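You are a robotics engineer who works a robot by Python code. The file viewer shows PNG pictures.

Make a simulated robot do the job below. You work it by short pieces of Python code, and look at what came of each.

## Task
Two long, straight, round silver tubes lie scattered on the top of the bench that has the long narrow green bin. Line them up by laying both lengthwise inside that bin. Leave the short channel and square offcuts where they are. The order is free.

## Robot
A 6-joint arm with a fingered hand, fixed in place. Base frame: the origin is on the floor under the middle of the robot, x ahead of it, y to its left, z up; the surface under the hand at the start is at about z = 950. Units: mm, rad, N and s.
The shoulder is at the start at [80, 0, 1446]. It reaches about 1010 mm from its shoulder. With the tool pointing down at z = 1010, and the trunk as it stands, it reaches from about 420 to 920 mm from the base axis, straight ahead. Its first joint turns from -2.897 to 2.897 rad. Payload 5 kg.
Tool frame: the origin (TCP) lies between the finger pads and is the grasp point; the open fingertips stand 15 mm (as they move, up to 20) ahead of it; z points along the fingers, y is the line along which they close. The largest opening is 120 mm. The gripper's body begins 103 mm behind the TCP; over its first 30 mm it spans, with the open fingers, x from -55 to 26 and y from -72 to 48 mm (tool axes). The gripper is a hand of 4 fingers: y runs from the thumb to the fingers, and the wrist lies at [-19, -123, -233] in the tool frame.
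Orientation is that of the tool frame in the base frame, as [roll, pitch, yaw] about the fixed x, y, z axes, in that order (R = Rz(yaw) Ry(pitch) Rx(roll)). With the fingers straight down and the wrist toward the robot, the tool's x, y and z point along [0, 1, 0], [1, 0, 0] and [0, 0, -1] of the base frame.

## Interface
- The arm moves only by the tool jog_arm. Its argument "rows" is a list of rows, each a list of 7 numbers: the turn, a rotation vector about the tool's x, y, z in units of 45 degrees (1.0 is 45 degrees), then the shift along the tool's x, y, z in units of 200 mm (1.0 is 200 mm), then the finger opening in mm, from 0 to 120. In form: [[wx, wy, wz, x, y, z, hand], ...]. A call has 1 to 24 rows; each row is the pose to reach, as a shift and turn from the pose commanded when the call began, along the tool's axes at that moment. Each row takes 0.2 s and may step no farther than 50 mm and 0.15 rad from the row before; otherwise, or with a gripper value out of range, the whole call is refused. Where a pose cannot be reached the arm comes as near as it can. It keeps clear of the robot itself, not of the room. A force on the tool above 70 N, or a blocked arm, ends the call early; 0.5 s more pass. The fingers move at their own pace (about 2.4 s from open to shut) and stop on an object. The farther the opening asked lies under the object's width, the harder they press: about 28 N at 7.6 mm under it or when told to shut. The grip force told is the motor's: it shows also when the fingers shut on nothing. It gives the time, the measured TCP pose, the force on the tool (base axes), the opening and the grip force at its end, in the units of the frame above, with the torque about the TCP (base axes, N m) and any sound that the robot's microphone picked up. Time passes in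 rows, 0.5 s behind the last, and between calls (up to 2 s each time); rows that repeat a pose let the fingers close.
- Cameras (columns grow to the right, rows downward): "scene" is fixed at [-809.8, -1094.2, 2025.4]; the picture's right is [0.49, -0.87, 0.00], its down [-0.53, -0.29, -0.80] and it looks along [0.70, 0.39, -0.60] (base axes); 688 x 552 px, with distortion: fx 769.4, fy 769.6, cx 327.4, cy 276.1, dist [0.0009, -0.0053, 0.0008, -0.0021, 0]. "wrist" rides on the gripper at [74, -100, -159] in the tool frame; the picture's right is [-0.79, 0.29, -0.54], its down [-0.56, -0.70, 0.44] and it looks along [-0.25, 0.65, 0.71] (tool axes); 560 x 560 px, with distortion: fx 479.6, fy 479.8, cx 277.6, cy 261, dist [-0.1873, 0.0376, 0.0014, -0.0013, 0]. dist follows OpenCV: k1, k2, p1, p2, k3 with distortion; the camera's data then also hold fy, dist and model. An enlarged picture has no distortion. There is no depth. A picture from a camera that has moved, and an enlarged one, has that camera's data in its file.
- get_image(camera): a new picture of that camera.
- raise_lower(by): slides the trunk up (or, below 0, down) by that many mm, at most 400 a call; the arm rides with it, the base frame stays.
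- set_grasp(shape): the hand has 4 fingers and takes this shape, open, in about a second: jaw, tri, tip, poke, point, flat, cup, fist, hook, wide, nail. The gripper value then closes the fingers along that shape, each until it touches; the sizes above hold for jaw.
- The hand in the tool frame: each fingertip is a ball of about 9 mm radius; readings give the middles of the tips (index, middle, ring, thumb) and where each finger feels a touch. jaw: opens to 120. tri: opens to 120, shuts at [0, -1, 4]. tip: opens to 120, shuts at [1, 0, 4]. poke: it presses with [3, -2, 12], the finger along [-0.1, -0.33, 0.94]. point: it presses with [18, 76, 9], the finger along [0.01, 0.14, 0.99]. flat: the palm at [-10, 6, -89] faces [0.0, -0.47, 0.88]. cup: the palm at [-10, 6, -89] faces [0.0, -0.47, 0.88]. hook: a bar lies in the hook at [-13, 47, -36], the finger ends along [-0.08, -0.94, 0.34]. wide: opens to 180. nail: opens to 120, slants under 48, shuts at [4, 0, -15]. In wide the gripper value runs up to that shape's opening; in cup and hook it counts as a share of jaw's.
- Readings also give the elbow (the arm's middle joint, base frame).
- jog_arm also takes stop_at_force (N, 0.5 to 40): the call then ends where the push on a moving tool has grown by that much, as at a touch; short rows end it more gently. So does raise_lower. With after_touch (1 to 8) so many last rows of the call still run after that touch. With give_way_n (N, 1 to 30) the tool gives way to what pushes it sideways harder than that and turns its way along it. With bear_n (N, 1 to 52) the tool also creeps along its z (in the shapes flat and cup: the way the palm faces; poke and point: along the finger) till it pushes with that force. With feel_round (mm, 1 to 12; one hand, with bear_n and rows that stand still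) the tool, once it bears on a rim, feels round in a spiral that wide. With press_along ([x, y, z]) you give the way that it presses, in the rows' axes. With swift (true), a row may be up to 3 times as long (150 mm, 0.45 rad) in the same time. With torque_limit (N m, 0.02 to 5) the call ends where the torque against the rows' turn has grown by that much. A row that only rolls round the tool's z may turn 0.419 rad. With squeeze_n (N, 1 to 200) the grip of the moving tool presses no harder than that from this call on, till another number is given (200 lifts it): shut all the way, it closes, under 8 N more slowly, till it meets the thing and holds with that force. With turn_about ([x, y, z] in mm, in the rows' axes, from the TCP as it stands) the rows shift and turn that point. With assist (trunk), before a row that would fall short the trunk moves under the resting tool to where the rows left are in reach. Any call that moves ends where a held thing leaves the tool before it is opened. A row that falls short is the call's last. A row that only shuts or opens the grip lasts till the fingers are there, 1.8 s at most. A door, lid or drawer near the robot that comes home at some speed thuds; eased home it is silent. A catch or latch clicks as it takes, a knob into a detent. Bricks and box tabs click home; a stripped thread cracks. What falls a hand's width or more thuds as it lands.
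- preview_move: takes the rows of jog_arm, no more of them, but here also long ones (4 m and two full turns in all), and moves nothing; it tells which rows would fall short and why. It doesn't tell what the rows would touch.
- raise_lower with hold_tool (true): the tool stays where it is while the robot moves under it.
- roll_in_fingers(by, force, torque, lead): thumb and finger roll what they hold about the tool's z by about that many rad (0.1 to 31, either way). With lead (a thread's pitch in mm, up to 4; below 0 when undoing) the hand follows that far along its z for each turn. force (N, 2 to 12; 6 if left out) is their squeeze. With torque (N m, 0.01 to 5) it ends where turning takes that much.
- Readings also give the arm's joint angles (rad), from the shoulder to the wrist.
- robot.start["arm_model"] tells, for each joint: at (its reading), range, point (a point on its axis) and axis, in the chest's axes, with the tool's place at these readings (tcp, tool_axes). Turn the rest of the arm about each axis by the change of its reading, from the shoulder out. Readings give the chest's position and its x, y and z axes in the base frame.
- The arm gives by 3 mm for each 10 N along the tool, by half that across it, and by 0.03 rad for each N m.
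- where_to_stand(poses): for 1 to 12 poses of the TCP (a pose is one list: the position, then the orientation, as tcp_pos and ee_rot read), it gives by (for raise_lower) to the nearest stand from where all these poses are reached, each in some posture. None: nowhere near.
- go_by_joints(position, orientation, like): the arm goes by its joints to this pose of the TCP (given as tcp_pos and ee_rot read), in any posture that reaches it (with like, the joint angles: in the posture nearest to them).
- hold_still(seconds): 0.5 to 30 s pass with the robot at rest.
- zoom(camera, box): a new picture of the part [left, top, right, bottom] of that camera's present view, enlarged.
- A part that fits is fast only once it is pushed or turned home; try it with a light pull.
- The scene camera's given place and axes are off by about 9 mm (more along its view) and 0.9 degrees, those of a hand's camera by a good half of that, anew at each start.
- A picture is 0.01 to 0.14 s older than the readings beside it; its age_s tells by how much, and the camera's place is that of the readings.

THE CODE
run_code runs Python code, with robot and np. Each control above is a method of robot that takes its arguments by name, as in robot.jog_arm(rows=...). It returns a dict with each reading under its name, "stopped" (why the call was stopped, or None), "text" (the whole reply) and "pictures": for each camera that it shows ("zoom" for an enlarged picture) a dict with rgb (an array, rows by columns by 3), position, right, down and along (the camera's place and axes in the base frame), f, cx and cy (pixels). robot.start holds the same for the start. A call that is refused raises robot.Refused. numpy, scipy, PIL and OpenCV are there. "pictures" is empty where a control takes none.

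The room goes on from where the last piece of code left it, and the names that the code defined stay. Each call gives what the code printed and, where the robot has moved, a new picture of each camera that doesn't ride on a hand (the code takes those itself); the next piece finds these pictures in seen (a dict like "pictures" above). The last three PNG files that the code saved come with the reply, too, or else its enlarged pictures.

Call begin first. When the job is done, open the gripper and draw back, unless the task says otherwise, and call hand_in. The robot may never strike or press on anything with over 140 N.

Request:
begin()

```text
The code runs in /workdir/runs/start0.
time: 0.0
tcp_pos: [695.8, -276.1, 1173.8]
ee_rot: [3.14, -0.001, 1.571]
ft_force: [0.8, -0.8, 0.2]
wrist_torque: [-0.03, 0.0, 0.02]
width: 119.4
grasp_force: 0.0
shape: jaw
fingertips: [[8.2, 68.2, 4.1], [-13.7, 69.6, 5.3], [-36.6, 69.4, 0.1], [0.5, -68.5, 1.8]]
joint angles: [0.539, 0.784, 0.0, 1.609, 0.323, -1.806, -0.368]
elbow: [351.3, -160.2, 1186.2]
trunk travel left (down, up): [-725.0, 115.0]
chest position: [0.5, -0.7, 1445.9]
chest axes: [[1.0, 0.0, -0.0001], [0.0, 1.0, 0.0001], [0.0001, -0.0001, 1.0]]
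at 0 s; pictures: scene
```

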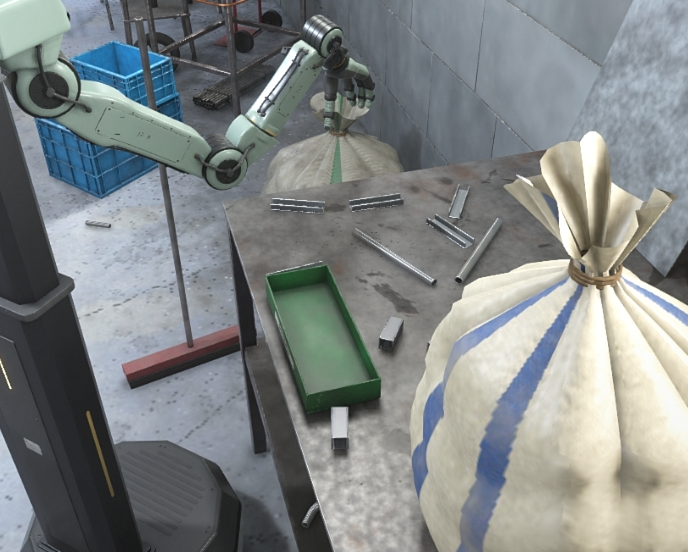

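```python
import numpy as np, cv2
from PIL import Image
print({k:(v if k!='pictures' else list(v.keys())) for k,v in robot.start.items()})
z=robot.zoom(camera='scene',box=[240,150,540,460])
Image.fromarray(z['pictures']['zoom']['rgb']).save('a.png')
print({k:v for k,v in z['pictures']['zoom'].items() if k!='rgb'})
w=robot.get_image(camera='wrist')
print(w['text'])
print({k:v for k,v in w['pictures']['wrist'].items() if k!='rgb'})
Image.fromarray(w['pictures']['wrist']['rgb']).save('b.png')
```

```text
{'stopped': None, 'text': 'time: 0.0\ntcp_pos: [695.8, -276.1, 1173.8]\nee_rot: [3.14, -0.001, 1.571]\nft_force: [0.8, -0.8, 0.2]\nwrist_torque: [-0.03, 0.0, 0.02]\nwidth: 119.4\ngrasp_force: 0.0\nshape: jaw\nfingertips: [[8.2, 68.2, 4.1], [-13.7, 69.6, 5.3], [-36.6, 69.4, 0.1], [0.5, -68.5, 1.8]]\njoint angles: [0.539, 0.784, 0.0, 1.609, 0.323, -1.806, -0.368]\nelbow: [351.3, -160.2, 1186.2]\ntrunk travel left (down, up): [-725.0, 115.0]\nchest position: [0.5, -0.7, 1445.9]\nchest axes: [[1.0, 0.0, -0.0001], [0.0, 1.0, 0.0001], [0.0001, -0.0001, 1.0]]', 'time': 0.0, 'tcp_pos': [695.8, -276.1, 1173.8], 'ee_rot': [3.14, -0.001, 1.571], 'ft_force': [0.8, -0.8, 0.2], 'wrist_torque': [-0.03, 0.0, 0.02], 'width': 119.4, 'grasp_force': 0.0, 'shape': 'jaw', 'fingertips': [[8.2, 68.2, 4.1], [-13.7, 69.6, 5.3], [-36.6, 69.4, 0.1], [0.5, -68.5, 1.8]], 'joint angles': [0.539, 0.784, 0.0, 1.609, 0.323, -1.806, -0.368], 'elbow': [351.3, -160.2, 1186.2], 'trunk travel left (down, up)': [-725.0, 115.0], 'chest position': [0.5, -0.7, 1445.9], 'chest axes': [[1.0, 0.0, -0.0001], [0.0, 1.0, 0.0001], [0.0001, -0.0001, 1.0]], 'pictures': ['scene', 'wrist'], 'arm_model': {'at': [0.53983, 0.78383, 0.0, 1.60867, 0.32341, -1.80642, -0.36826], 'range': [[-2.86234, 2.86234], [-1.15192, 2.16421], [0.0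, 0.0], [0.03491, 2.56563], [-2.86234, 2.86234], [-2.00713, 2.00713], [-3.00197, 3.00197]], 'point': [[79.8, 0.2, 105.1], [79.8, 0.2, 0.1], [153.8, -44.2, -86.4], [349.9, -161.7, -260.9], [437.8, -214.3, -207.5], [572.7, -295.2, -38.2], [614.9, -295.2, -94.2]], 'axis': [[0.0001, -0.0001, -1.0], [-0.514, -0.8578, 0.0], [0.0, 0.0, 0.0], [-0.514, -0.8578, 0.0], [0.584, -0.3499, 0.7325], [-0.2876, -0.933, -0.2164], [0.6019, -0.0004, -0.7986]], 'slides': [False, False, False, False, False, False, False], 'tcp': [695.7, -275.9, -271.2], 'tool_axes': [[0.0002, 1.0, -0.0003], [1.0, -0.0002, 0.0001], [0.0001, -0.0003, -1.0]]}}
{'position': array([ -809.8, -1094.2,  2025.4]), 'right': array([ 0.486 , -0.8739,  0.    ]), 'down': array([-0.525 , -0.292 , -0.7994]), 'along': array([ 0.6986,  0.3886, -0.6008]), 'f': 1358.8, 'cx': 232.9, 'cy': 223.0, 'age_s': 0.046}
taken
{'position': array([ 594.8, -201.8, 1331.4]), 'right': array([ 0.288 , -0.789 ,  0.5426]), 'down': array([-0.7012, -0.5597, -0.4418]), 'along': array([ 0.6523, -0.2533, -0.7145]), 'f': 479.6, 'cx': 277.6, 'cy': 261.0, 'fy': 479.8, 'dist': array([-0.1873,  0.0376,  0.0014, -0.0013,  0.    ]), 'model': 'radial', 'age_s': 0.022}
at 0 s; pictures: a.png, b.png
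```

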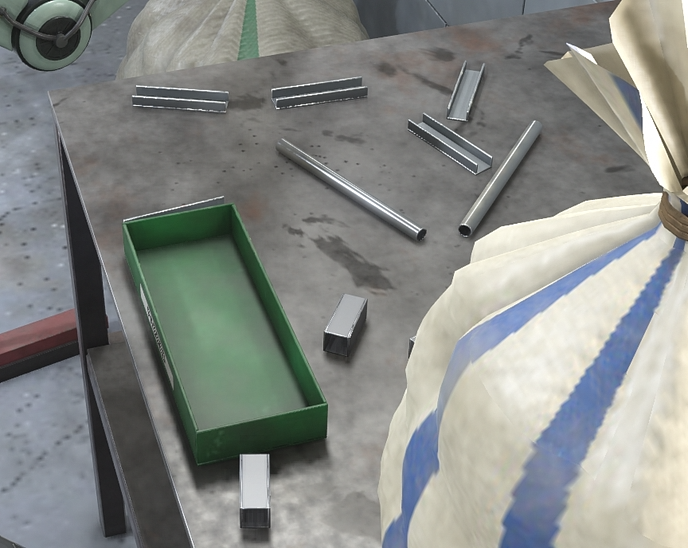

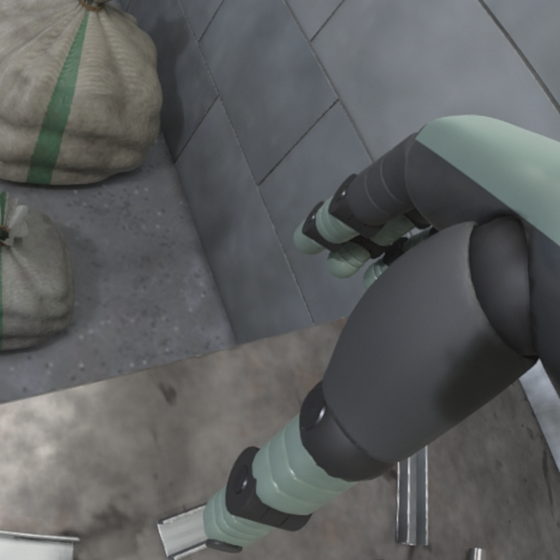

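```python
def ray(p,u,v):
    f=p['f'];fy=p.get('fy',f)
    if 'dist' in p and p['dist'] is not None:
        K=np.array([[f,0,p['cx']],[0,fy,p['cy']],[0,0,1]])
        xy=cv2.undistortPointsIter(np.array([[[u,v]]],float),K,np.array(p['dist'],float),None,None,(3,100,1e-9))[0,0]
    else: xy=[(u-p['cx'])/f,(v-p['cy'])/fy]
    d=np.array(p['right'])*xy[0]+np.array(p['down'])*xy[1]+np.array(p['along'])
    return np.array(p['position'],float),d/np.linalg.norm(d)
def onz(p,u,v,z):
    o,d=ray(p,u,v);return o+d*(z-o[2])/d[2]
def proj(p,X):
    X=np.atleast_2d(np.array(X,float))-p['position']
    c=np.stack([X@p['right'],X@p['down'],X@p['along']],1)
    K=np.array([[p['f'],0,p['cx']],[0,p.get('fy',p['f']),p['cy']],[0,0,1]])
    return cv2.projectPoints(c,np.zeros(3),np.zeros(3),K,np.array(p.get('dist',np.zeros(5)),float))[0][:,0]
np.set_printoptions(precision=1,suppress=True)
Z0=z['pictures']['zoom']
for n,(u,v,h) in dict(t1a=(281,145,960),t1b=(422,234,960),t2a=(537,124,960),t2b=(465,230,960),binb1=(197,464,950),binb2=(326,437,950),bt1=(123,222,1010),bt2=(233,204,1010),bt3=(327,404,1010),bt4=(196,433,1010),corner=(50,92,950),edge=(186,546,950),far=(617,2,950),sq=(345,325,965),sq2=(255,490,965),ch=(450,143,955),ch2=(467,92,955),ch3=(320,94,955),ch4=(180,98,955)).items():
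    print(n,onz(Z0,u,v,h))
print(proj(robot.start['pictures']['scene'],[[695.8,-276.1,1173.8]]))
z1=robot.zoom(camera='scene',box=[340,170,520,310])
Image.fromarray(z1['pictures']['zoom']['rgb']).save('a.png')
z2=robot.zoom(camera='scene',box=[230,245,450,465])
Image.fromarray(z2['pictures']['zoom']['rgb']).save('b.png')
```

```text
t1a [ 622.4 -375.3  960. ]
t1b [ 527. -630.  960.]
t2a [ 850.7 -673.4  960. ]
t2b [ 562.  -675.3  960. ]
binb1 [  48.5 -573.   950. ]
binb2 [ 150.9 -675.8  950. ]
bt1 [ 306.2 -316.9 1010. ]
bt2 [ 406.  -418.1 1010. ]
bt3 [ 141.1 -679.  1010. ]
bt4 [  37.3 -579.4 1010. ]
corner [594.3   3.1 950. ]
edge [ -52.3 -619.1  950. ]
far [1294.9 -662.3  950. ]
sq [ 312.3 -621.5  965. ]
sq2 [  34.4 -650.7  965. ]
ch [ 750.5 -579.7  955. ]
ch2 [ 892.6 -550.2  955. ]
ch3 [ 780.  -359.5  955. ]
ch4 [ 668.1 -181.7  955. ]
[[334.2 133.6]]
at 0 s; pictures: a.png, b.png
```

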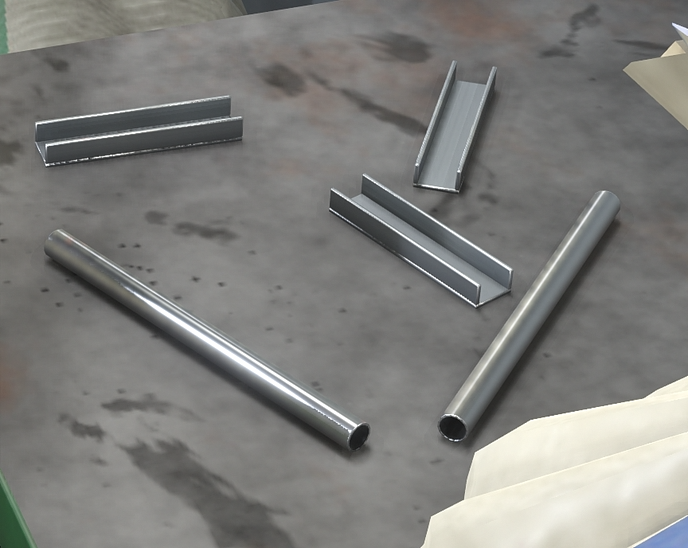

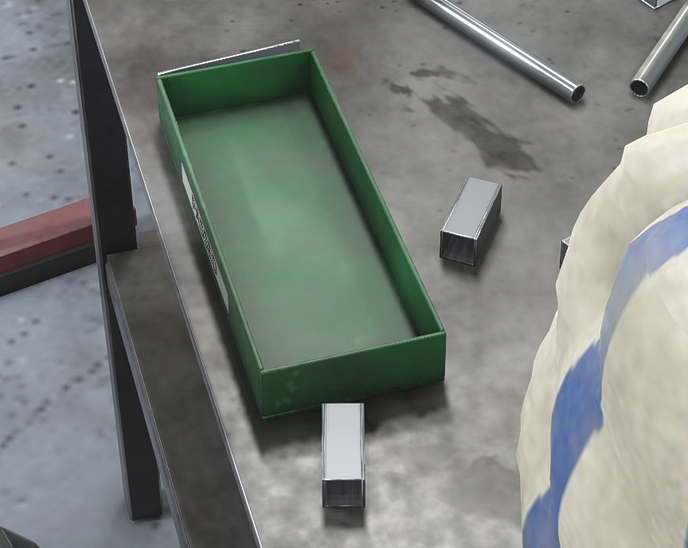

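```python
from scipy.spatial.transform import Rotation as Rot
np.set_printoptions(precision=3,suppress=True)
last=robot.start
def pose(r=None):
    r=r or last
    return np.array(r['tcp_pos'],float),Rot.from_euler('xyz',r['ee_rot']).as_matrix()
def Rdown(a):  # tool y at azimuth a (deg)
    a=np.radians(a);y=np.array([np.cos(a),np.sin(a),0]);zz=np.array([0,0,-1.]);return np.stack([np.cross(y,zz),y,zz],1)
def eul(R): return Rot.from_matrix(R).as_euler('xyz').tolist()
def mkrows(P,R,hand,step=30,rstep=0.1,frm=None,extra=0):
    p0,R0=frm or pose()
    d=R0.T@(np.array(P,float)-p0);w=Rot.from_matrix(R0.T@R).as_rotvec()
    n=max(1,int(np.ceil(max(np.linalg.norm(d)/step,np.linalg.norm(w)/rstep))))
    rows=[list(w*k/n/(np.pi/4))+list(d*k/n/200)+[hand] for k in range(1,n+1)]
    rows+= [rows[-1]]*extra
    return [[float(x) for x in r] for r in rows]
def show(r):
    print({k:r.get(k) for k in ['stopped','time','tcp_pos','ee_rot','ft_force','wrist_torque','width','grasp_force','joint angles','elbow']})
def goto(P,R,hand,step=30,rstep=0.1,verbose=True,extra=0,**kw):
    global last
    rows=mkrows(P,R,hand,step,rstep,extra=extra)
    assert len(rows)<=24,len(rows)
    last=robot.jog_arm(rows=rows,**kw)
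    if verbose: print(last['text'])
    else: show(last)
    return last
def prev(P,R,hand=120,step=45,rstep=0.14):
    print(robot.preview_move(rows=mkrows(P,R,hand,step,rstep))['text'])
pics={}
def wr(name,save='a.png'):
    w=robot.get_image(camera='wrist')['pictures']['wrist'];pics[name]=w
    if save: Image.fromarray(w['rgb']).save(save)
    return w
print(Rdown(0))
prev([500,-350,1250],Rdown(-60))
for P,a in [([575,-502,960],-20.5),([706,-674,960],-90),([222,-498,965],-45.7),([706,-674,1100],-90)]:
    print(robot.where_to_stand(poses=[P+eul(Rdown(a))])['text'])
```

```text
[[-0.  1.  0.]
 [ 1.  0.  0.]
 [ 0.  0. -1.]]
would fall short: row 5, 6, 7, 8 (row 5: joint 5 at its end (1 is at the shoulder); short by 29.0 mm and 0.14 rad; the last pose is in reach with the trunk moved by 100.0 mm; with assist the robot looks for a place from which the rows are in reach)
fingertips at the last pose, as now bent (base frame): [[541.0, -405.0, 1247.0], [522.0, -417.0, 1246.0], [503.0, -427.0, 1251.0], [466.0, -290.0, 1249.0]]
by: -200.0
by: None
by: 0.0
by: None
at 0 s; pictures: scene
```

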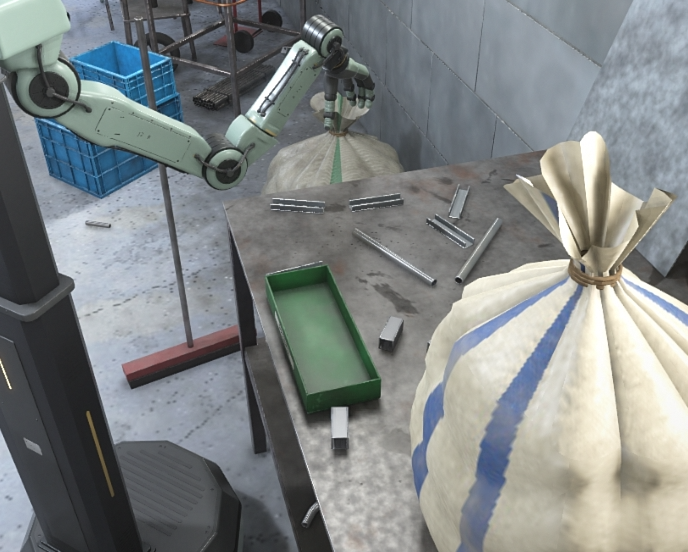

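```python
from scipy.optimize import least_squares
AM=robot.start['arm_model']
q0=np.array(AM['at']);PT=np.array(AM['point']);AX=np.array(AM['axis']);RG=np.array(AM['range'])
TA=np.array(AM['tool_axes']).T;TC=np.array(AM['tcp'])
idx=[0,1,3,4,5,6]
def fk(q,cz=1445.9,pts=False):
    R=np.eye(3);t=np.zeros(3);L=[]
    for i in range(7):
        L.append(R@PT[i]+t)
        if i==2: continue
        Ri=Rot.from_rotvec(AX[i]/np.linalg.norm(AX[i])*(q[i]-q0[i])).as_matrix()
        t=R@(PT[i]-Ri@PT[i])+t;R=R@Ri
    c=np.array([0.5,-0.7,cz])
    if pts: return np.array(L)+c
    return R@TC+t+c,R@TA
def ik(P,R,cz=1445.9,qi=None):
    qi=np.array(q0 if qi is None else qi,float)
    def f(x):
        q=np.zeros(7);q[idx]=x
        p,Rr=fk(q,cz)
        return np.r_[p-P,300*Rot.from_matrix(Rr@R.T).as_rotvec()]
    s=least_squares(f,np.clip(qi[idx],RG[idx,0]+1e-3,RG[idx,1]-1e-3),bounds=(RG[idx,0],RG[idx,1]),max_nfev=60)
    q=np.zeros(7);q[idx]=s.x
    return q,np.linalg.norm(s.fun)
print(fk(q0,pts=True))
for P,a in [([575,-502,960],-20.5),([706,-674,960],-90),([640,-674,960],-90),([222,-498,965],-45.7)]:
    for cz in [1446,1346,1246,1146,1046]:
        q,e=ik(np.array(P),Rdown(a),cz);print(P,cz,q,round(e,1),fk(q,cz,True)[3])
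```

```text
[[  80.3   -0.5 1551. ]
 [  80.3   -0.5 1446. ]
 [ 154.3  -44.9 1359.5]
 [ 350.4 -162.4 1185. ]
 [ 438.3 -215.  1238.4]
 [ 573.2 -295.9 1407.7]
 [ 615.4 -295.9 1351.7]]
[575, -502, 960] 1446 [ 0.907  0.618  0.     1.231  0.333 -1.293 -0.549] 0.0 [ 245.111 -211.268 1136.744]
[575, -502, 960] 1346 [ 0.907  0.695  0.     1.393  0.32  -1.52  -0.471] 0.0 [ 259.283 -229.386 1058.241]
[575, -502, 960] 1246 [ 0.907  0.821  0.     1.472  0.323 -1.715 -0.407] 0.0 [ 280.201 -256.129  997.143]
[575, -502, 960] 1146 [ 0.907  0.985  0.     1.474  0.335 -1.872 -0.352] 0.0 [ 302.549 -284.701  953.429]
[575, -502, 960] 1046 [ 0.907  1.178  0.     1.401  0.35  -1.984 -0.309] 0.0 [ 321.168 -308.504  926.087]
[706, -674, 960] 1446 [ 0.75   1.146  0.     0.208 -0.584 -0.814  1.095] 89.2 [ 363.462 -264.303 1313.757]
[706, -674, 960] 1346 [ 0.746  1.269  0.     0.208 -0.538 -0.947  1.013] 66.8 [ 374.38  -272.075 1262.131]
[706, -674, 960] 1246 [ 0.743  1.395  0.     0.208 -0.505 -1.072  0.942] 55.1 [ 380.535 -276.274 1213.013]
[706, -674, 960] 1146 [ 0.741  1.52   0.     0.208 -0.483 -1.182  0.879] 53.6 [ 381.607 -276.495 1164.196]
[706, -674, 960] 1046 [ 0.741  1.642  0.     0.208 -0.468 -1.271  0.825] 61.8 [ 377.921 -272.753 1113.829]
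[640, -674, 960] 1446 [ 0.802  1.14   0.     0.208 -0.559 -0.843  1.03 ] 51.0 [ 348.705 -278.178 1311.413]
[640, -674, 960] 1346 [ 0.798  1.27   0.     0.208 -0.512 -0.99   0.946] 28.6 [ 359.676 -287.269 1262.436]
[640, -674, 960] 1246 [ 0.796  1.402  0.     0.208 -0.478 -1.126  0.873] 17.4 [ 365.47  -292.132 1215.836]
[640, -674, 960] 1146 [ 0.796  1.533  0.     0.208 -0.456 -1.243  0.81 ] 16.7 [ 365.94  -292.322 1169.275]
[640, -674, 960] 1046 [ 0.796  1.66   0.     0.208 -0.442 -1.337  0.756] 25.9 [ 361.558 -287.892 1120.844]
[222, -498, 965] 1446 [ 1.472  0.19   0.     1.93   0.385 -1.587 -0.562] 0.0 [  91.653 -114.883 1053.578]
[222, -498, 965] 1346 [ 1.472  0.327  0.     2.075  0.401 -1.848 -0.453] 0.0 [  96.833 -167.107  972.932]
[222, -498, 965] 1246 [ 1.48   0.479  0.     2.15   0.454 -2.007 -0.351] 20.8 [ 100.54  -221.578  902.588]
[222, -498, 965] 1146 [ 1.517  0.604  0.     2.164  0.566 -2.007 -0.262] 73.4 [  94.503 -263.304  833.023]
[222, -498, 965] 1046 [ 1.578  0.788  0.     2.104  0.742 -2.007 -0.144] 115.8 [  77.973 -316.551  786.504]
at 0 s; pictures: none, as the robot has not moved
```

```python
last=robot.raise_lower(by=80);show(last)
print(ik(np.array([520,-380,1240]),Rdown(-45),1526))
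prev([520,-380,1240],Rdown(-45))
goto([520,-380,1240],Rdown(-45),120)
w=wr('v1')
```

```text
{'stopped': None, 'time': 1.5, 'tcp_pos': [696.9, -276.6, 1252.5], 'ee_rot': [3.14, -0.001, 1.571], 'ft_force': [0.0, 0.5, 0.9], 'wrist_torque': [-0.04, 0.01, -0.03], 'width': 119.9, 'grasp_force': 0.0, 'joint angles': [0.539, 0.782, 0.0, 1.607, 0.323, -1.803, -0.37], 'elbow': [348.9, -162.4, 1267.0]}
(array([ 0.735,  0.559,  0.   ,  2.042, -0.033, -1.956,  0.028]), np.float64(6.934218170011407e-13))
every row is in reach
fingertips at the last pose, as now bent (base frame): [[573.0, -422.0, 1238.0], [558.0, -438.0, 1237.0], [542.0, -454.0, 1242.0], [470.0, -331.0, 1240.0]]
time: 3.7
tcp_pos: [519.6, -378.9, 1239.6]
ee_rot: [-3.14, 0.004, 0.783]
ft_force: [0.2, 0.3, -0.1]
wrist_torque: [-0.01, 0.01, 0.03]
width: 119.9
grasp_force: 0.0
shape: jaw
fingertips: [[8.2, 68.2, 4.1], [-13.7, 69.6, 5.3], [-36.6, 69.4, 0.1], [0.5, -68.5, 1.8]]
joint angles: [0.733, 0.56, 0.0, 2.04, -0.038, -1.96, 0.026]
elbow: [266.0, -164.2, 1201.1]
joints allow a turn about the tool's z of: [0.524, -0.698]
trunk travel left (down, up): [-805.0, 35.0]
chest position: [-0.1, 0.1, 1526.9]
chest axes: [[1.0, 0.0, -0.0004], [0.0, 1.0, 0.0], [0.0004, 0.0, 1.0]]
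at 4 s; pictures: scene, a.png
```

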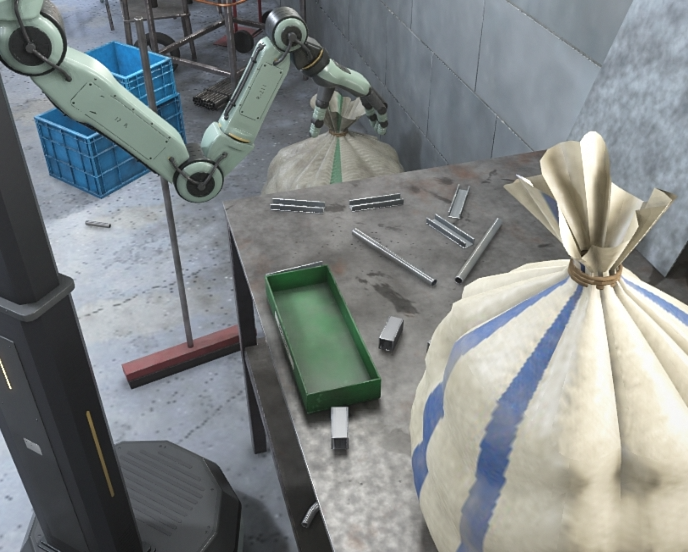

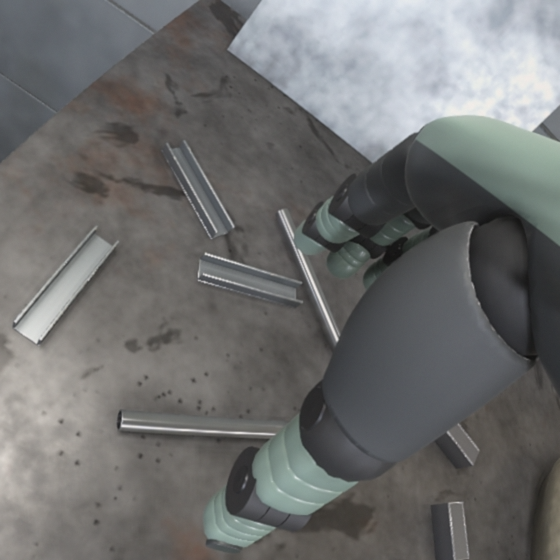

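```python
def tri(obs):
    A=np.zeros((3,3));b=np.zeros(3);rs=[]
    for p,u,v in obs:
        o,d=ray(p,u,v);M=np.eye(3)-np.outer(d,d);A+=M;b+=M@o;rs.append((o,M))
    X=np.linalg.solve(A,b);return X,[round(float(np.linalg.norm(M@(X-o))),1) for o,M in rs]
Z1=z1['pictures']['zoom'];Z2=z2['pictures']['zoom']
v1=pics['v1']
print(tri([(v1,120,421),(Z1,55,243)]),onz(v1,120,421,961))
print(tri([(v1,282,212),(Z1,608,200)]),onz(v1,282,212,961))
print(onz(v1,532,530,950),onz(v1,532,530,1100))
prev([430,-440,1240],Rdown(-70))
goto([430,-440,1240],Rdown(-70),120,verbose=False)
w=wr('v2')
```

```text
(array([ 544.449, -397.503, 1006.528]), [15.7, 15.7]) [ 538.556 -399.136  961.   ]
(array([ 749.369, -683.967,  994.571]), [26.8, 26.8]) [ 742.172 -687.156  961.   ]
[ 162.884 -953.905  950.   ] [ 276.462 -720.157 1100.   ]
every row is in reach
fingertips at the last pose, as now bent (base frame): [[460.0, -502.0, 1239.0], [440.0, -510.0, 1237.0], [419.0, -518.0, 1242.0], [406.0, -376.0, 1240.0]]
{'stopped': None, 'time': 5.2, 'tcp_pos': [428.8, -440.9, 1242.1], 'ee_rot': [-3.14, -0.005, 0.354], 'ft_force': [-1.2, -0.3, 0.0], 'wrist_torque': [-0.01, -0.04, 0.03], 'width': 119.9, 'grasp_force': 0.1, 'joint angles': [0.859, 0.536, 0.0, 2.101, -0.232, -2.011, 0.192], 'elbow': [237.5, -183.9, 1197.2]}
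at 5 s; pictures: scene, a.png
```

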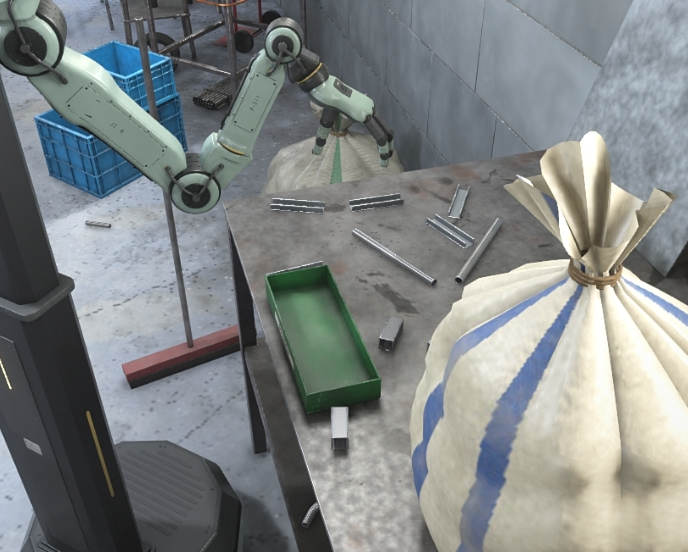

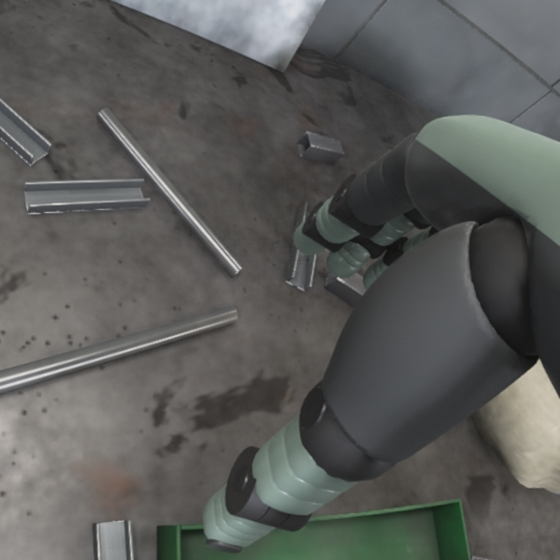

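```python
v2=pics['v2']
print(tri([(v1,282,212),(v2,103,113)]))
print(tri([(Z1,608,200),(v2,103,113)]))
print(tri([(Z1,453,427),(v2,237,272)]))
print(tri([(Z1,359,436),(v2,237,316)]))
poses={'v1':([519.6,-378.9,1239.6],[-3.14,0.004,0.783]),'v2':(last['tcp_pos'],last['ee_rot'])}
def wr(name,save='a.png',scale=2):
    w=robot.get_image(camera='wrist')['pictures']['wrist'];pics[name]=w;poses[name]=(last['tcp_pos'],last['ee_rot'])
    if save: Image.fromarray(w['rgb']).resize((560*scale,560*scale),Image.LANCZOS).save(save)
    return w
goto([440,-460,1140],Rdown(-45),120,verbose=False)
w=wr('v3','a.png')
goto([400,-340,1180],Rdown(-45),120,verbose=False)
w=wr('v4','b.png')
```

```text
(array([ 740.896, -687.012,  958.878]), [2.3, 2.3])
(array([ 744.044, -683.593,  996.117]), [28.9, 28.9])
(array([ 491.172, -680.486,  994.501]), [20.7, 20.7])
(array([ 454.075, -637.144,  998.99 ]), [20.0, 20.0])
{'stopped': None, 'time': 6.7, 'tcp_pos': [439.3, -459.6, 1140.9], 'ee_rot': [-3.139, 0.003, 0.787], 'ft_force': [-0.5, -0.3, -0.1], 'wrist_torque': [-0.01, 0.0, 0.02], 'width': 119.9, 'grasp_force': 0.0, 'joint angles': [0.977, 0.4, 0.0, 1.939, 0.113, -1.703, -0.14], 'elbow': [186.2, -164.5, 1166.0]}
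{'stopped': None, 'time': 8.1, 'tcp_pos': [402.9, -339.1, 1178.5], 'ee_rot': [3.138, 0.004, 0.782], 'ft_force': [0.5, 0.2, 0.0], 'wrist_torque': [-0.01, -0.02, 0.04], 'width': 119.9, 'grasp_force': 0.0, 'joint angles': [0.871, 0.244, 0.0, 2.354, 0.051, -1.951, -0.049], 'elbow': [166.9, -103.3, 1144.2]}
at 8 s; pictures: scene, a.png, b.png
```

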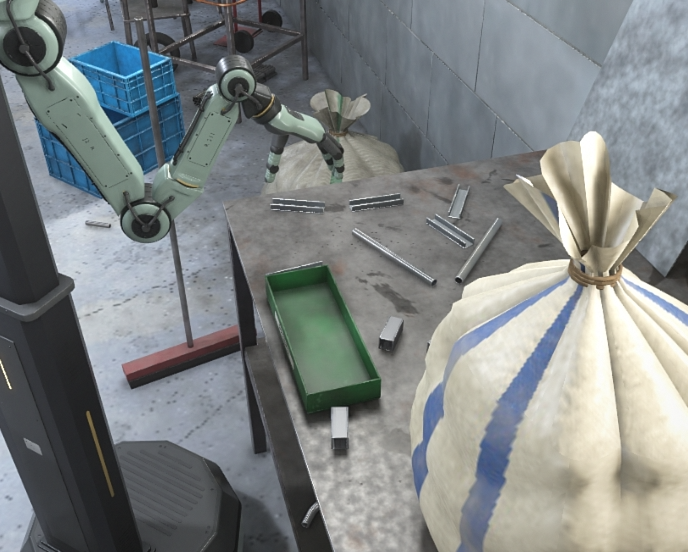

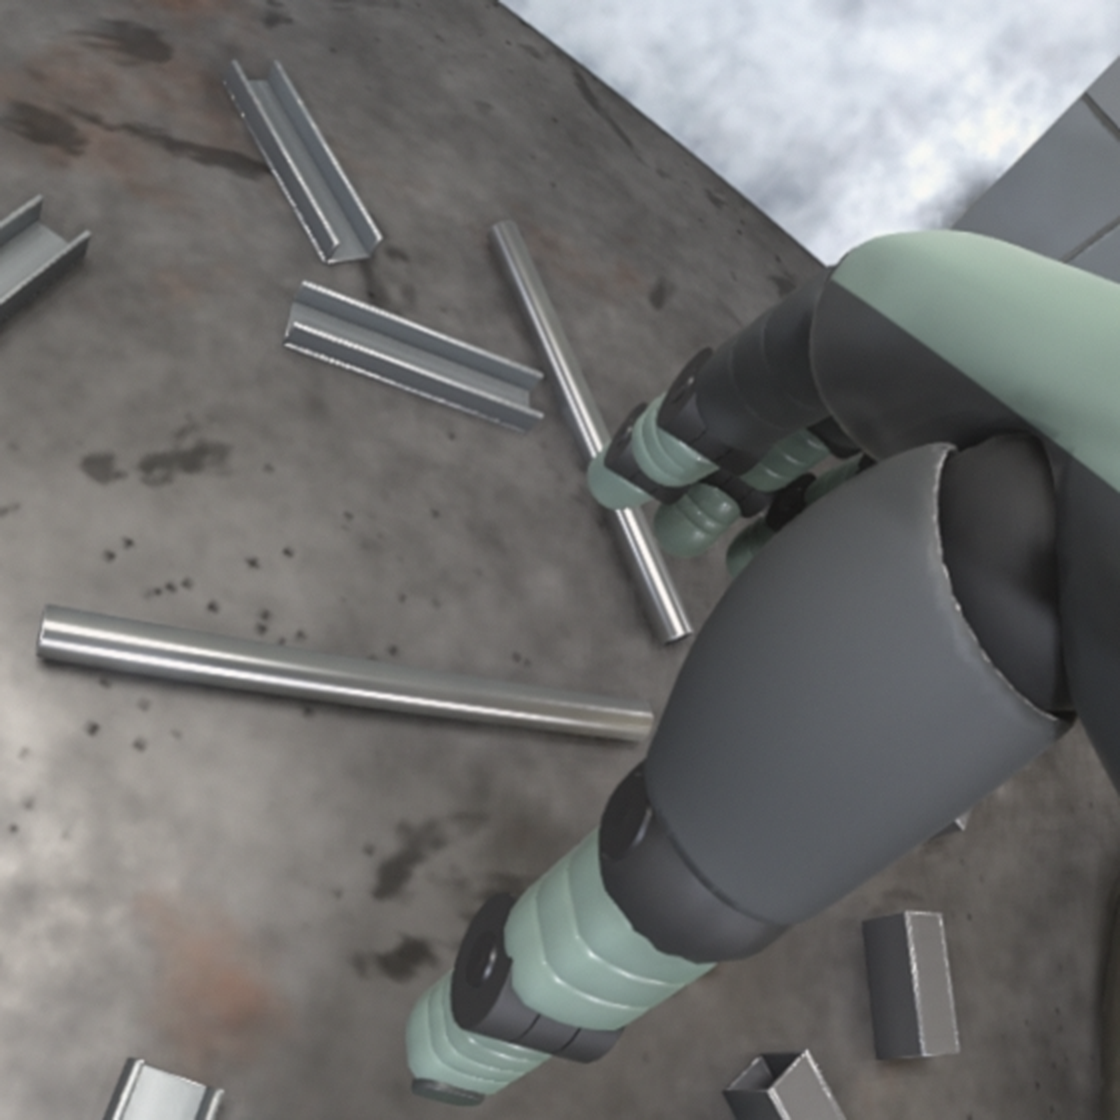

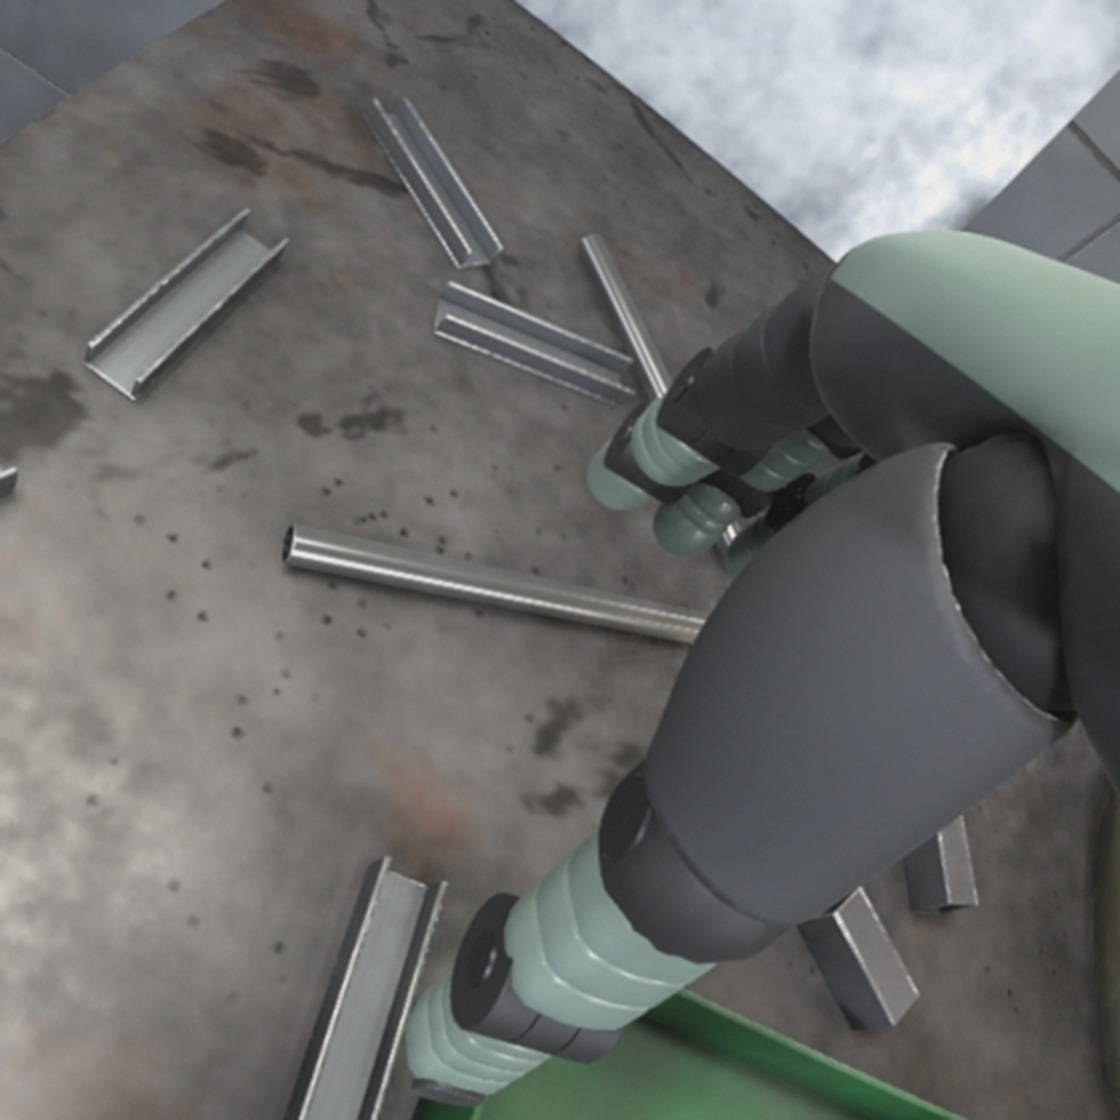

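```python
v3=pics['v3'];v4=pics['v4']
h=lambda p,u,v:(p,(u+.5)/2-.5,(v+.5)/2-.5)
OB={
't1a':[(v1,120,421),h(v3,43,632),h(v4,288,547)],
't2a':[(v1,282,212),(v2,103,113),h(v3,502,229),h(v4,592,240)],
't2b':[(v2,237,272),h(v3,680,635)],
'c1':[h(v3,304,283),h(v4,451,283),(v1,205,254),(v2,25,183)],
'c2':[h(v3,542,375),h(v4,633,360),(v2,144,180)],
'c3':[h(v3,90,232),h(v4,288,239),(v1,118,242)],
'c4':[h(v3,41,197),h(v4,248,210),(v1,97,227)],
'c5':[h(v3,236,61),h(v4,377,99),(v1,167,143)],
'c6':[h(v3,382,239),h(v4,502,250),(v1,234,226),(v2,51,145)],
'd1':[h(v3,288,552),h(v4,456,493)],
'd2':[h(v3,93,729),h(v4,327,620)],
'd3':[h(v3,109,555),h(v4,326,491)],
'st':[h(v3,100,467),h(v4,314,425),(v1,133,347)],
}
for k,o in OB.items(): print(k,*tri(o))
print(onz(v2,237,316,960))
for u,v in [(462,500),(158,526)]:
    for zz in [1000,1010]: print(onz(v2,u,v,zz))
```

```text
t1a [ 538.724 -398.075  962.527] [0.6, 1.0, 0.9]
t2a [ 731.421 -671.854  975.482] [2.4, 3.0, 1.1, 0.6]
t2b [ 479.603 -660.634  990.838] [1.4, 1.4]
c1 [ 683.232 -535.095  977.021] [0.5, 0.5, 1.6, 1.8]
c2 [ 624.646 -645.618  986.274] [1.5, 0.6, 1.7]
c3 [ 710.685 -442.074  973.105] [0.3, 0.2, 0.3]
c4 [ 729.547 -423.767  973.109] [0.2, 0.3, 0.0]
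c5 [ 840.979 -538.633  971.851] [0.7, 1.5, 0.9]
c6 [ 716.27  -589.098  973.589] [1.2, 0.7, 2.6, 3.0]
d1 [ 556.932 -497.368  962.624] [0.8, 0.8]
d2 [ 503.876 -409.245  954.403] [0.6, 0.6]
d3 [ 567.777 -428.647  956.049] [0.6, 0.6]
st [ 603.283 -431.803  959.506] [0.9, 0.9, 0.5]
[ 440.67  -645.836  960.   ]
[  84.601 -692.147 1000.   ]
[  94.035 -682.907 1010.   ]
[ 359.196 -420.167 1000.   ]
[ 361.782 -417.709 1010.   ]
at 8 s; pictures: none, as the robot has not moved
```

```python
print(ik(np.array([250,-440,1140]),Rdown(-70),1526))
prev([250,-440,1140],Rdown(-70))
goto([250,-440,1140],Rdown(-70),120,verbose=False)
w=wr('v5','a.png')
```

```text
(array([ 1.251,  0.168,  0.   ,  2.301,  0.018, -1.824, -0.019]), np.float64(3.063109654261254e-11))
every row is in reach
fingertips at the last pose, as now bent (base frame): [[279.0, -502.0, 1136.0], [259.0, -510.0, 1135.0], [238.0, -518.0, 1140.0], [225.0, -376.0, 1138.0]]
{'stopped': None, 'time': 10.0, 'tcp_pos': [248.3, -440.6, 1139.3], 'ee_rot': [-3.138, -0.001, 0.355], 'ft_force': [0.6, -0.6, -0.4], 'wrist_torque': [0.01, 0.04, 0.0], 'width': 119.9, 'grasp_force': 0.0, 'joint angles': [1.258, 0.168, 0.0, 2.299, 0.026, -1.824, -0.024], 'elbow': [108.5, -99.1, 1132.3]}
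at 10 s; pictures: scene, a.png
```

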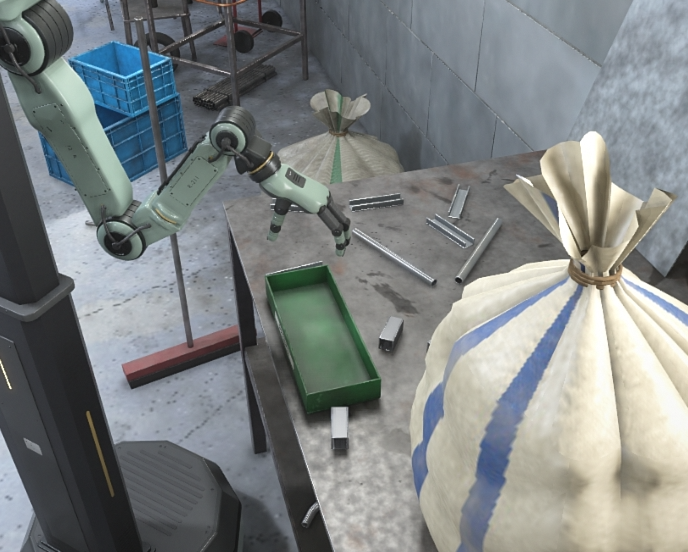

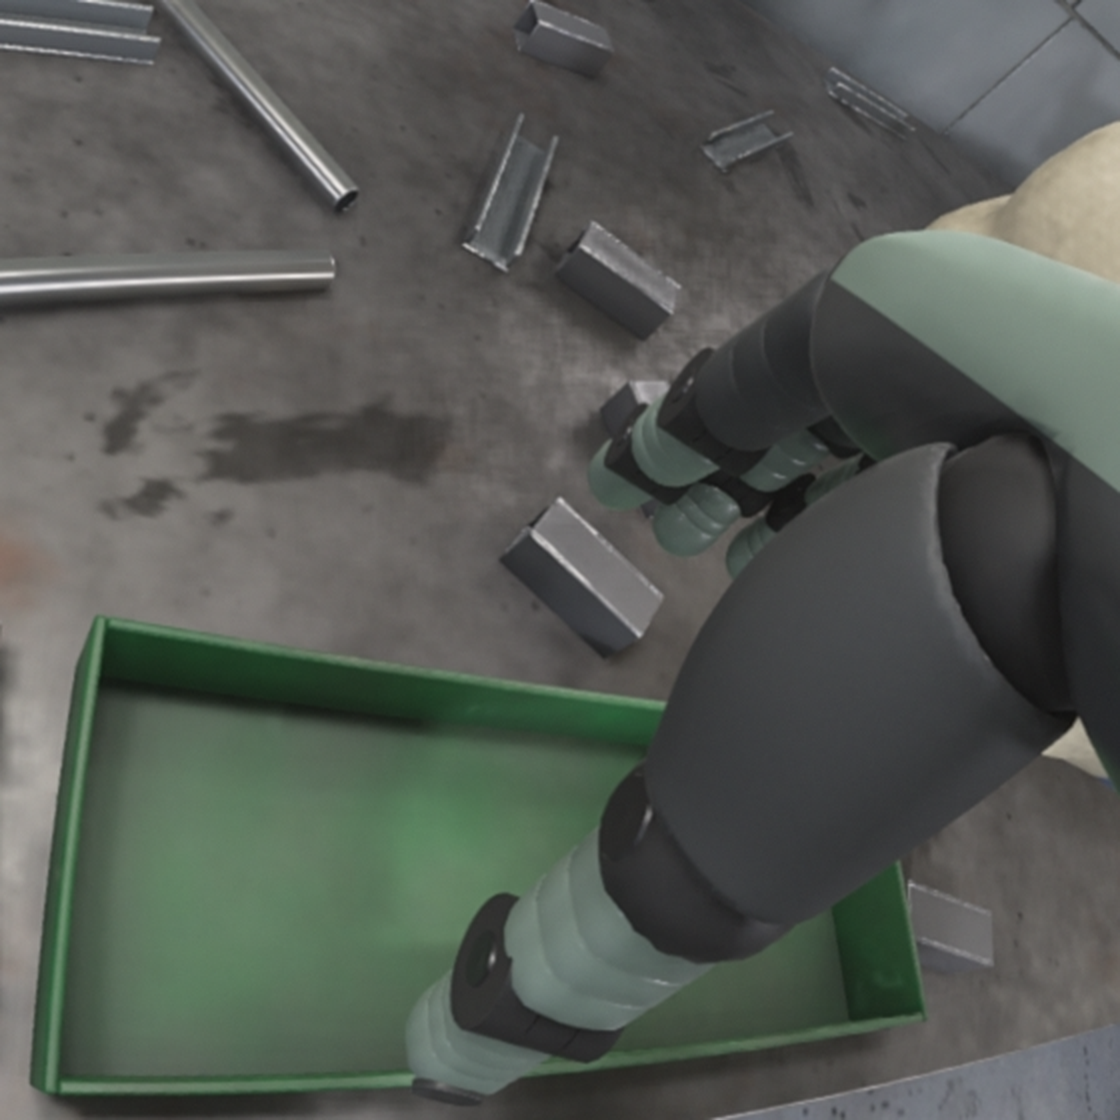

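```python
v5=pics['v5']
z3=robot.zoom(camera='scene',box=[255,170,375,290]);Z3=z3['pictures']['zoom']
Image.fromarray(Z3['rgb']).save('a.png')
p,R=pose();tips5=np.array(last['fingertips'])@R.T+p
print(tips5,proj(Z3,tips5),Z3['rgb'].shape)
print(proj(v5,tips5)*2+.5)
```

```text
[[ 279.693 -501.682 1134.963]
 [ 259.645 -510.602 1133.736]
 [ 238.105 -518.394 1138.914]
 [ 224.958 -376.191 1137.747]] [[427.195 408.066]
 [422.963 440.039]
 [414.653 461.686]
 [115.389 385.333]] (548, 688, 3)
[[ 606.121  486.591]
 [ 669.901  532.795]
 [ 747.22   572.801]
 [ 443.577 1052.499]]
at 10 s; pictures: a.png
```

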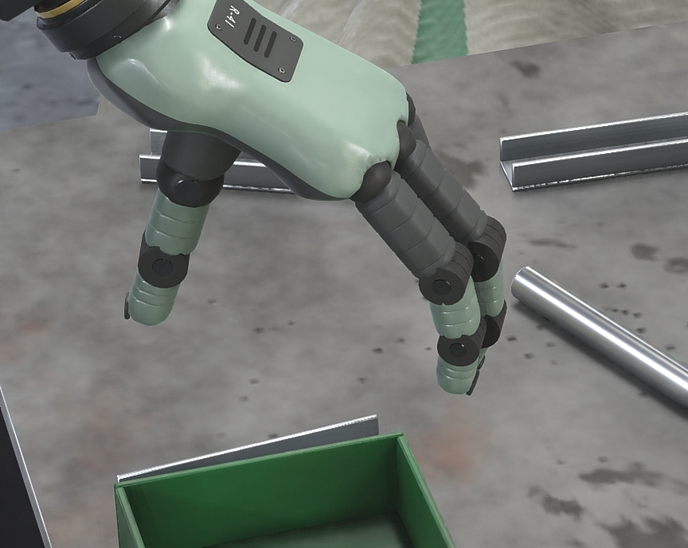

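```python
def H(u,v): return ((u+.5)/2-.5,(v+.5)/2-.5)
cams={'v1':v1,'v2':v2,'v3':v3,'v4':v4,'v5':v5,'Z0':Z0,'Z1':Z1,'Z2':Z2,'Z3':Z3}
O={
't1a':{'v1':(120,421),'v3':H(43,632),'v4':H(288,547),'Z1':(55,243),'Z3':(524,284)},
't1b':{'v2':(237,316),'v5':H(332,271),'Z1':(359,436),'Z2':(577,93)},
't2a':{'v1':(282,213),'v2':(103,113),'v3':H(502,229),'v4':H(592,240),'Z1':(607,202)},
't2b':{'v2':(237,272),'v3':H(679,635),'v5':H(346,199),'Z1':(453,427),'Z2':(640,88)},
'c1':{'v3':H(304,283),'v4':H(451,283),'v1':(205,254),'v2':(25,183),'Z1':(363,175)},
'c2':{'v3':H(542,375),'v4':H(633,360),'v2':(144,180),'v5':H(152,8),'Z1':(512,270)},
'c2b':{'v3':H(543,414),'v4':H(635,393),'v2':(150,199),'v5':H(160,40),'Z1':(479,287)},
'c3':{'v3':H(90,232),'v4':H(288,239),'v1':(118,242),'Z1':(242,117)},
'c4':{'v3':H(41,197),'v4':H(248,210),'v1':(97,227),'Z1':(230,97)},
'c5':{'v3':H(236,61),'v4':H(377,99),'v1':(167,143),'Z1':(455,61)},
'c6':{'v3':H(382,239),'v4':H(502,250),'v1':(234,226),'v2':(51,145),'Z1':(459,171)},
'c7':{'v4':H(387,858),'v3':H(133,1060),'v2':(95,523),'Z3':(376,416)},
'd1':{'v3':H(288,552),'v4':H(456,493)},
'd2':{'v3':H(93,729),'v4':H(327,620)},
'd3':{'v3':H(109,555),'v4':H(326,491)},
'st':{'v3':H(100,467),'v4':H(314,425),'v1':(133,347),'Z1':(156,217)},
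'st2':{'v3':H(370,850),'v4':H(529,719),'v5':H(89,417)},
'bA':{'v2':(158,526),'v5':H(99,617),'Z2':(314,50),'Z3':(401,434)},
'bB':{'v5':H(47,1093),'Z2':(157,76),'Z3':(115,485)},
'bC':{'v5':H(925,1019),'Z2':(260,372)},
'bD':{'v2':(462,500),'Z2':(446,333)},
's1':{'v5':H(560,499),'v3':H(808,1051),'v4':H(862,887),'Z2':(501,185)},
's2':{'v5':H(662,596),'v4':H(918,993),'Z2':(476,238)},
}
flat=['d1','d2','d3','st','st2']
tipsT=np.array(last['fingertips'])
known=[('Z3',tips5[3],(148,305),3),('Z3',tips5[2],(456,376),3),('v5',tips5[0],H(617,479),1.5),('v5',tips5[1],H(683,527),1.5),('v5',tips5[3],H(450,1046),4)]
def adj(p,d,e=None):
    q=dict(p);M=np.stack([p['right'],p['down'],p['along']],1)
    M2=M@Rot.from_rotvec(d[:3]).as_matrix();pos=p['position']+M@d[3:6]
    if e is not None:
        M2=Rot.from_rotvec(e[:3]).as_matrix()@M2;pos=pos+e[3:6]
    q['right'],q['down'],q['along']=M2.T;q['position']=pos;return q
names=list(O);wv=[k for k in cams if k[0]=='v']
def unpack(x):
    dw,ds,zt=x[:6],x[6:12],x[12];E=x[13:13+6*len(wv)].reshape(-1,6);X=x[13+6*len(wv):].reshape(-1,3)
    C={k:(adj(c,dw,E[wv.index(k)]) if k[0]=='v' else adj(c,ds)) for k,c in cams.items()}
    return dw,ds,zt,E,X,C
def res(x):
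    dw,ds,zt,E,X,C=unpack(x);r=[]
    for n,P in zip(names,X):
        for k,uv in O[n].items(): r+=list((proj(C[k],P)[0]-uv)/(0.8 if k[0]=='v' else 1.8))
        if n in flat: r.append((P[2]-zt)/0.3)
    for k,P,uv,s in known:
        c=C[k] if k[0]!='v' else adj(cams[k],dw)
        r+=list((proj(c,P)[0]-uv)/s)
    r+=list(dw[:3]/0.007)+list(dw[3:]/4)+list(ds[:3]/0.014)+list(ds[3:]/9)+list((E[:,:3]/0.002).ravel())+list((E[:,3:]/0.6).ravel())
    bz=[X[names.index(k),2] for k in ['bA','bB','bC','bD']];r+=list((np.array(bz)-np.mean(bz))/0.5)
    tz=[X[names.index(k),2] for k in ['t1a','t1b','t2a','t2b']];r+=list((np.array(tz)-np.mean(tz))/0.7)
    return np.array(r)
x0=np.r_[np.zeros(12),950,np.zeros(6*len(wv)),np.array([onz(cams[list(O[n])[0]],*list(O[n].values())[0],965) for n in names]).ravel()]
s=least_squares(res,x0,x_scale='jac',loss='soft_l1')
dw,ds,zt,E,X,C=unpack(s.x);print(dw,ds,zt,s.cost);print(E)
for n,P in zip(names,X): print(n,P.round(1),{k:round(float(np.linalg.norm(proj(C[k],P)[0]-uv)),1) for k,uv in O[n].items()})
PP=dict(zip(names,X))
```

```text
[ 0.005 -0.014  0.008  0.31   2.535 -1.349] [-0.019 -0.017  0.01   8.791  6.738 19.395] 951.0956667573571 49.52603205337013
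[[-0.001 -0.001 -0.001  0.136 -0.088  0.169]
 [-0.    -0.     0.002 -0.079 -0.218 -0.026]
 [ 0.     0.001 -0.001 -0.347 -0.009 -0.202]
 [ 0.001  0.     0.001  0.096  0.136  0.002]
 [ 0.    -0.    -0.     0.13   0.31   0.147]]
t1a [ 540.7 -392.6  960.3] {'v1': 0.7, 'v3': 0.4, 'v4': 1.2, 'Z1': 0.6, 'Z3': 1.1}
t1b [ 448.2 -636.8  961.5] {'v2': 1.6, 'v5': 0.2, 'Z1': 2.5, 'Z2': 1.8}
t2a [ 744.5 -679.   960.6] {'v1': 1.0, 'v2': 0.3, 'v3': 0.6, 'v4': 0.8, 'Z1': 0.9}
t2b [ 485.5 -680.1  960.4] {'v2': 0.1, 'v3': 0.6, 'v5': 0.4, 'Z1': 1.0, 'Z2': 1.1}
c1 [ 691.8 -535.   967.4] {'v3': 0.3, 'v4': 0.5, 'v1': 0.1, 'v2': 0.8, 'Z1': 0.3}
c2 [ 637.1 -656.2  967.4] {'v3': 0.5, 'v4': 0.2, 'v2': 0.4, 'v5': 0.2, 'Z1': 0.4}
c2b [ 612.6 -645.3  967.1] {'v3': 0.6, 'v4': 0.4, 'v2': 0.3, 'v5': 0.1, 'Z1': 1.2}
c3 [ 716.3 -438.2  968.3] {'v3': 0.5, 'v4': 0.3, 'v1': 0.6, 'Z1': 0.4}
c4 [ 736.2 -419.9  967.8] {'v3': 0.2, 'v4': 0.3, 'v1': 0.5, 'Z1': 0.6}
c5 [ 847.8 -535.1  968. ] {'v3': 0.2, 'v4': 0.6, 'v1': 0.7, 'Z1': 0.3}
c6 [ 723.4 -587.6  967.1] {'v3': 0.4, 'v4': 0.9, 'v1': 1.0, 'v2': 0.2, 'Z1': 1.3}
c7 [ 396.1 -386.3  967.2] {'v4': 1.3, 'v3': 1.1, 'v2': 0.6, 'Z3': 0.5}
d1 [ 562.3 -496.9  951.1] {'v3': 0.3, 'v4': 0.5}
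d2 [ 505.5 -404.   951.1] {'v3': 0.3, 'v4': 0.4}
d3 [ 570.8 -424.1  951.1] {'v3': 0.2, 'v4': 0.2}
st [ 608.6 -428.7  951.1] {'v3': 0.9, 'v4': 0.2, 'v1': 0.7, 'Z1': 0.8}
st2 [ 436.7 -491.2  951.1] {'v3': 0.6, 'v4': 0.6, 'v5': 0.2}
bA [ 352.9 -426.1  999.5] {'v2': 17.9, 'v5': 0.5, 'Z2': 1.1, 'Z3': 1.2}
bB [ 254.3 -328.3  999.9] {'v5': 0.2, 'Z2': 1.9, 'Z3': 0.8}
bC [   4.1 -580.4  999.6] {'v5': 0.3, 'Z2': 1.4}
bD [  98.5 -680.9 1000. ] {'v2': 0.6, 'Z2': 2.1}
s1 [ 289.5 -637.   979.3] {'v5': 0.4, 'v3': 0.2, 'v4': 0.4, 'Z2': 0.2}
s2 [ 222.8 -646.4  979.3] {'v5': 0.3, 'v4': 0.3, 'Z2': 0.2}
at 10 s; pictures: none, as the robot has not moved
```

```python
P,R=pose()
ims=[]
for o in [60,42,19]:
    last=robot.jog_arm(rows=[[0,0,0,0,0,0,o]]*3);print(o,last['width'],last['fingertips'])
    zz=robot.zoom(camera='scene',box=[255,170,375,290])['pictures']['zoom'];c=adj(zz,ds);im=zz['rgb'].copy()
    p,R=pose()
    for y in [-60,-40,-20,0,20,40,60]:
        a,b=proj(c,[p+R@[0,y,14],p+R@[0,y,-36]]).astype(int);cv2.line(im,tuple(a),tuple(b),(255,0,0) if y else (0,0,255),1)
        a,b=proj(c,[p+R@[-36,y,14],p+R@[-36,y,-36]]).astype(int)
        if y>0: cv2.line(im,tuple(a),tuple(b),(255,255,0),1)
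    Image.fromarray(im).save(f'o{o}.png')
```

```text
60 59.0 [[8.2, 38.6, 4.8], [-14.1, 39.5, 4.6], [-35.2, 40.4, 0.0], [0.1, -39.6, 3.8]]
42 41.4 [[7.7, 30.2, 5.1], [-13.5, 30.4, 4.7], [-34.6, 30.8, 0.2], [-0.2, -31.3, 3.4]]
19 16.7 [[7.8, 17.1, 5.4], [-14.2, 18.0, 4.4], [-34.8, 19.0, 0.5], [-0.7, -19.9, 3.9]]
at 15 s; pictures: scene, o60.png, o42.png, o19.png
```

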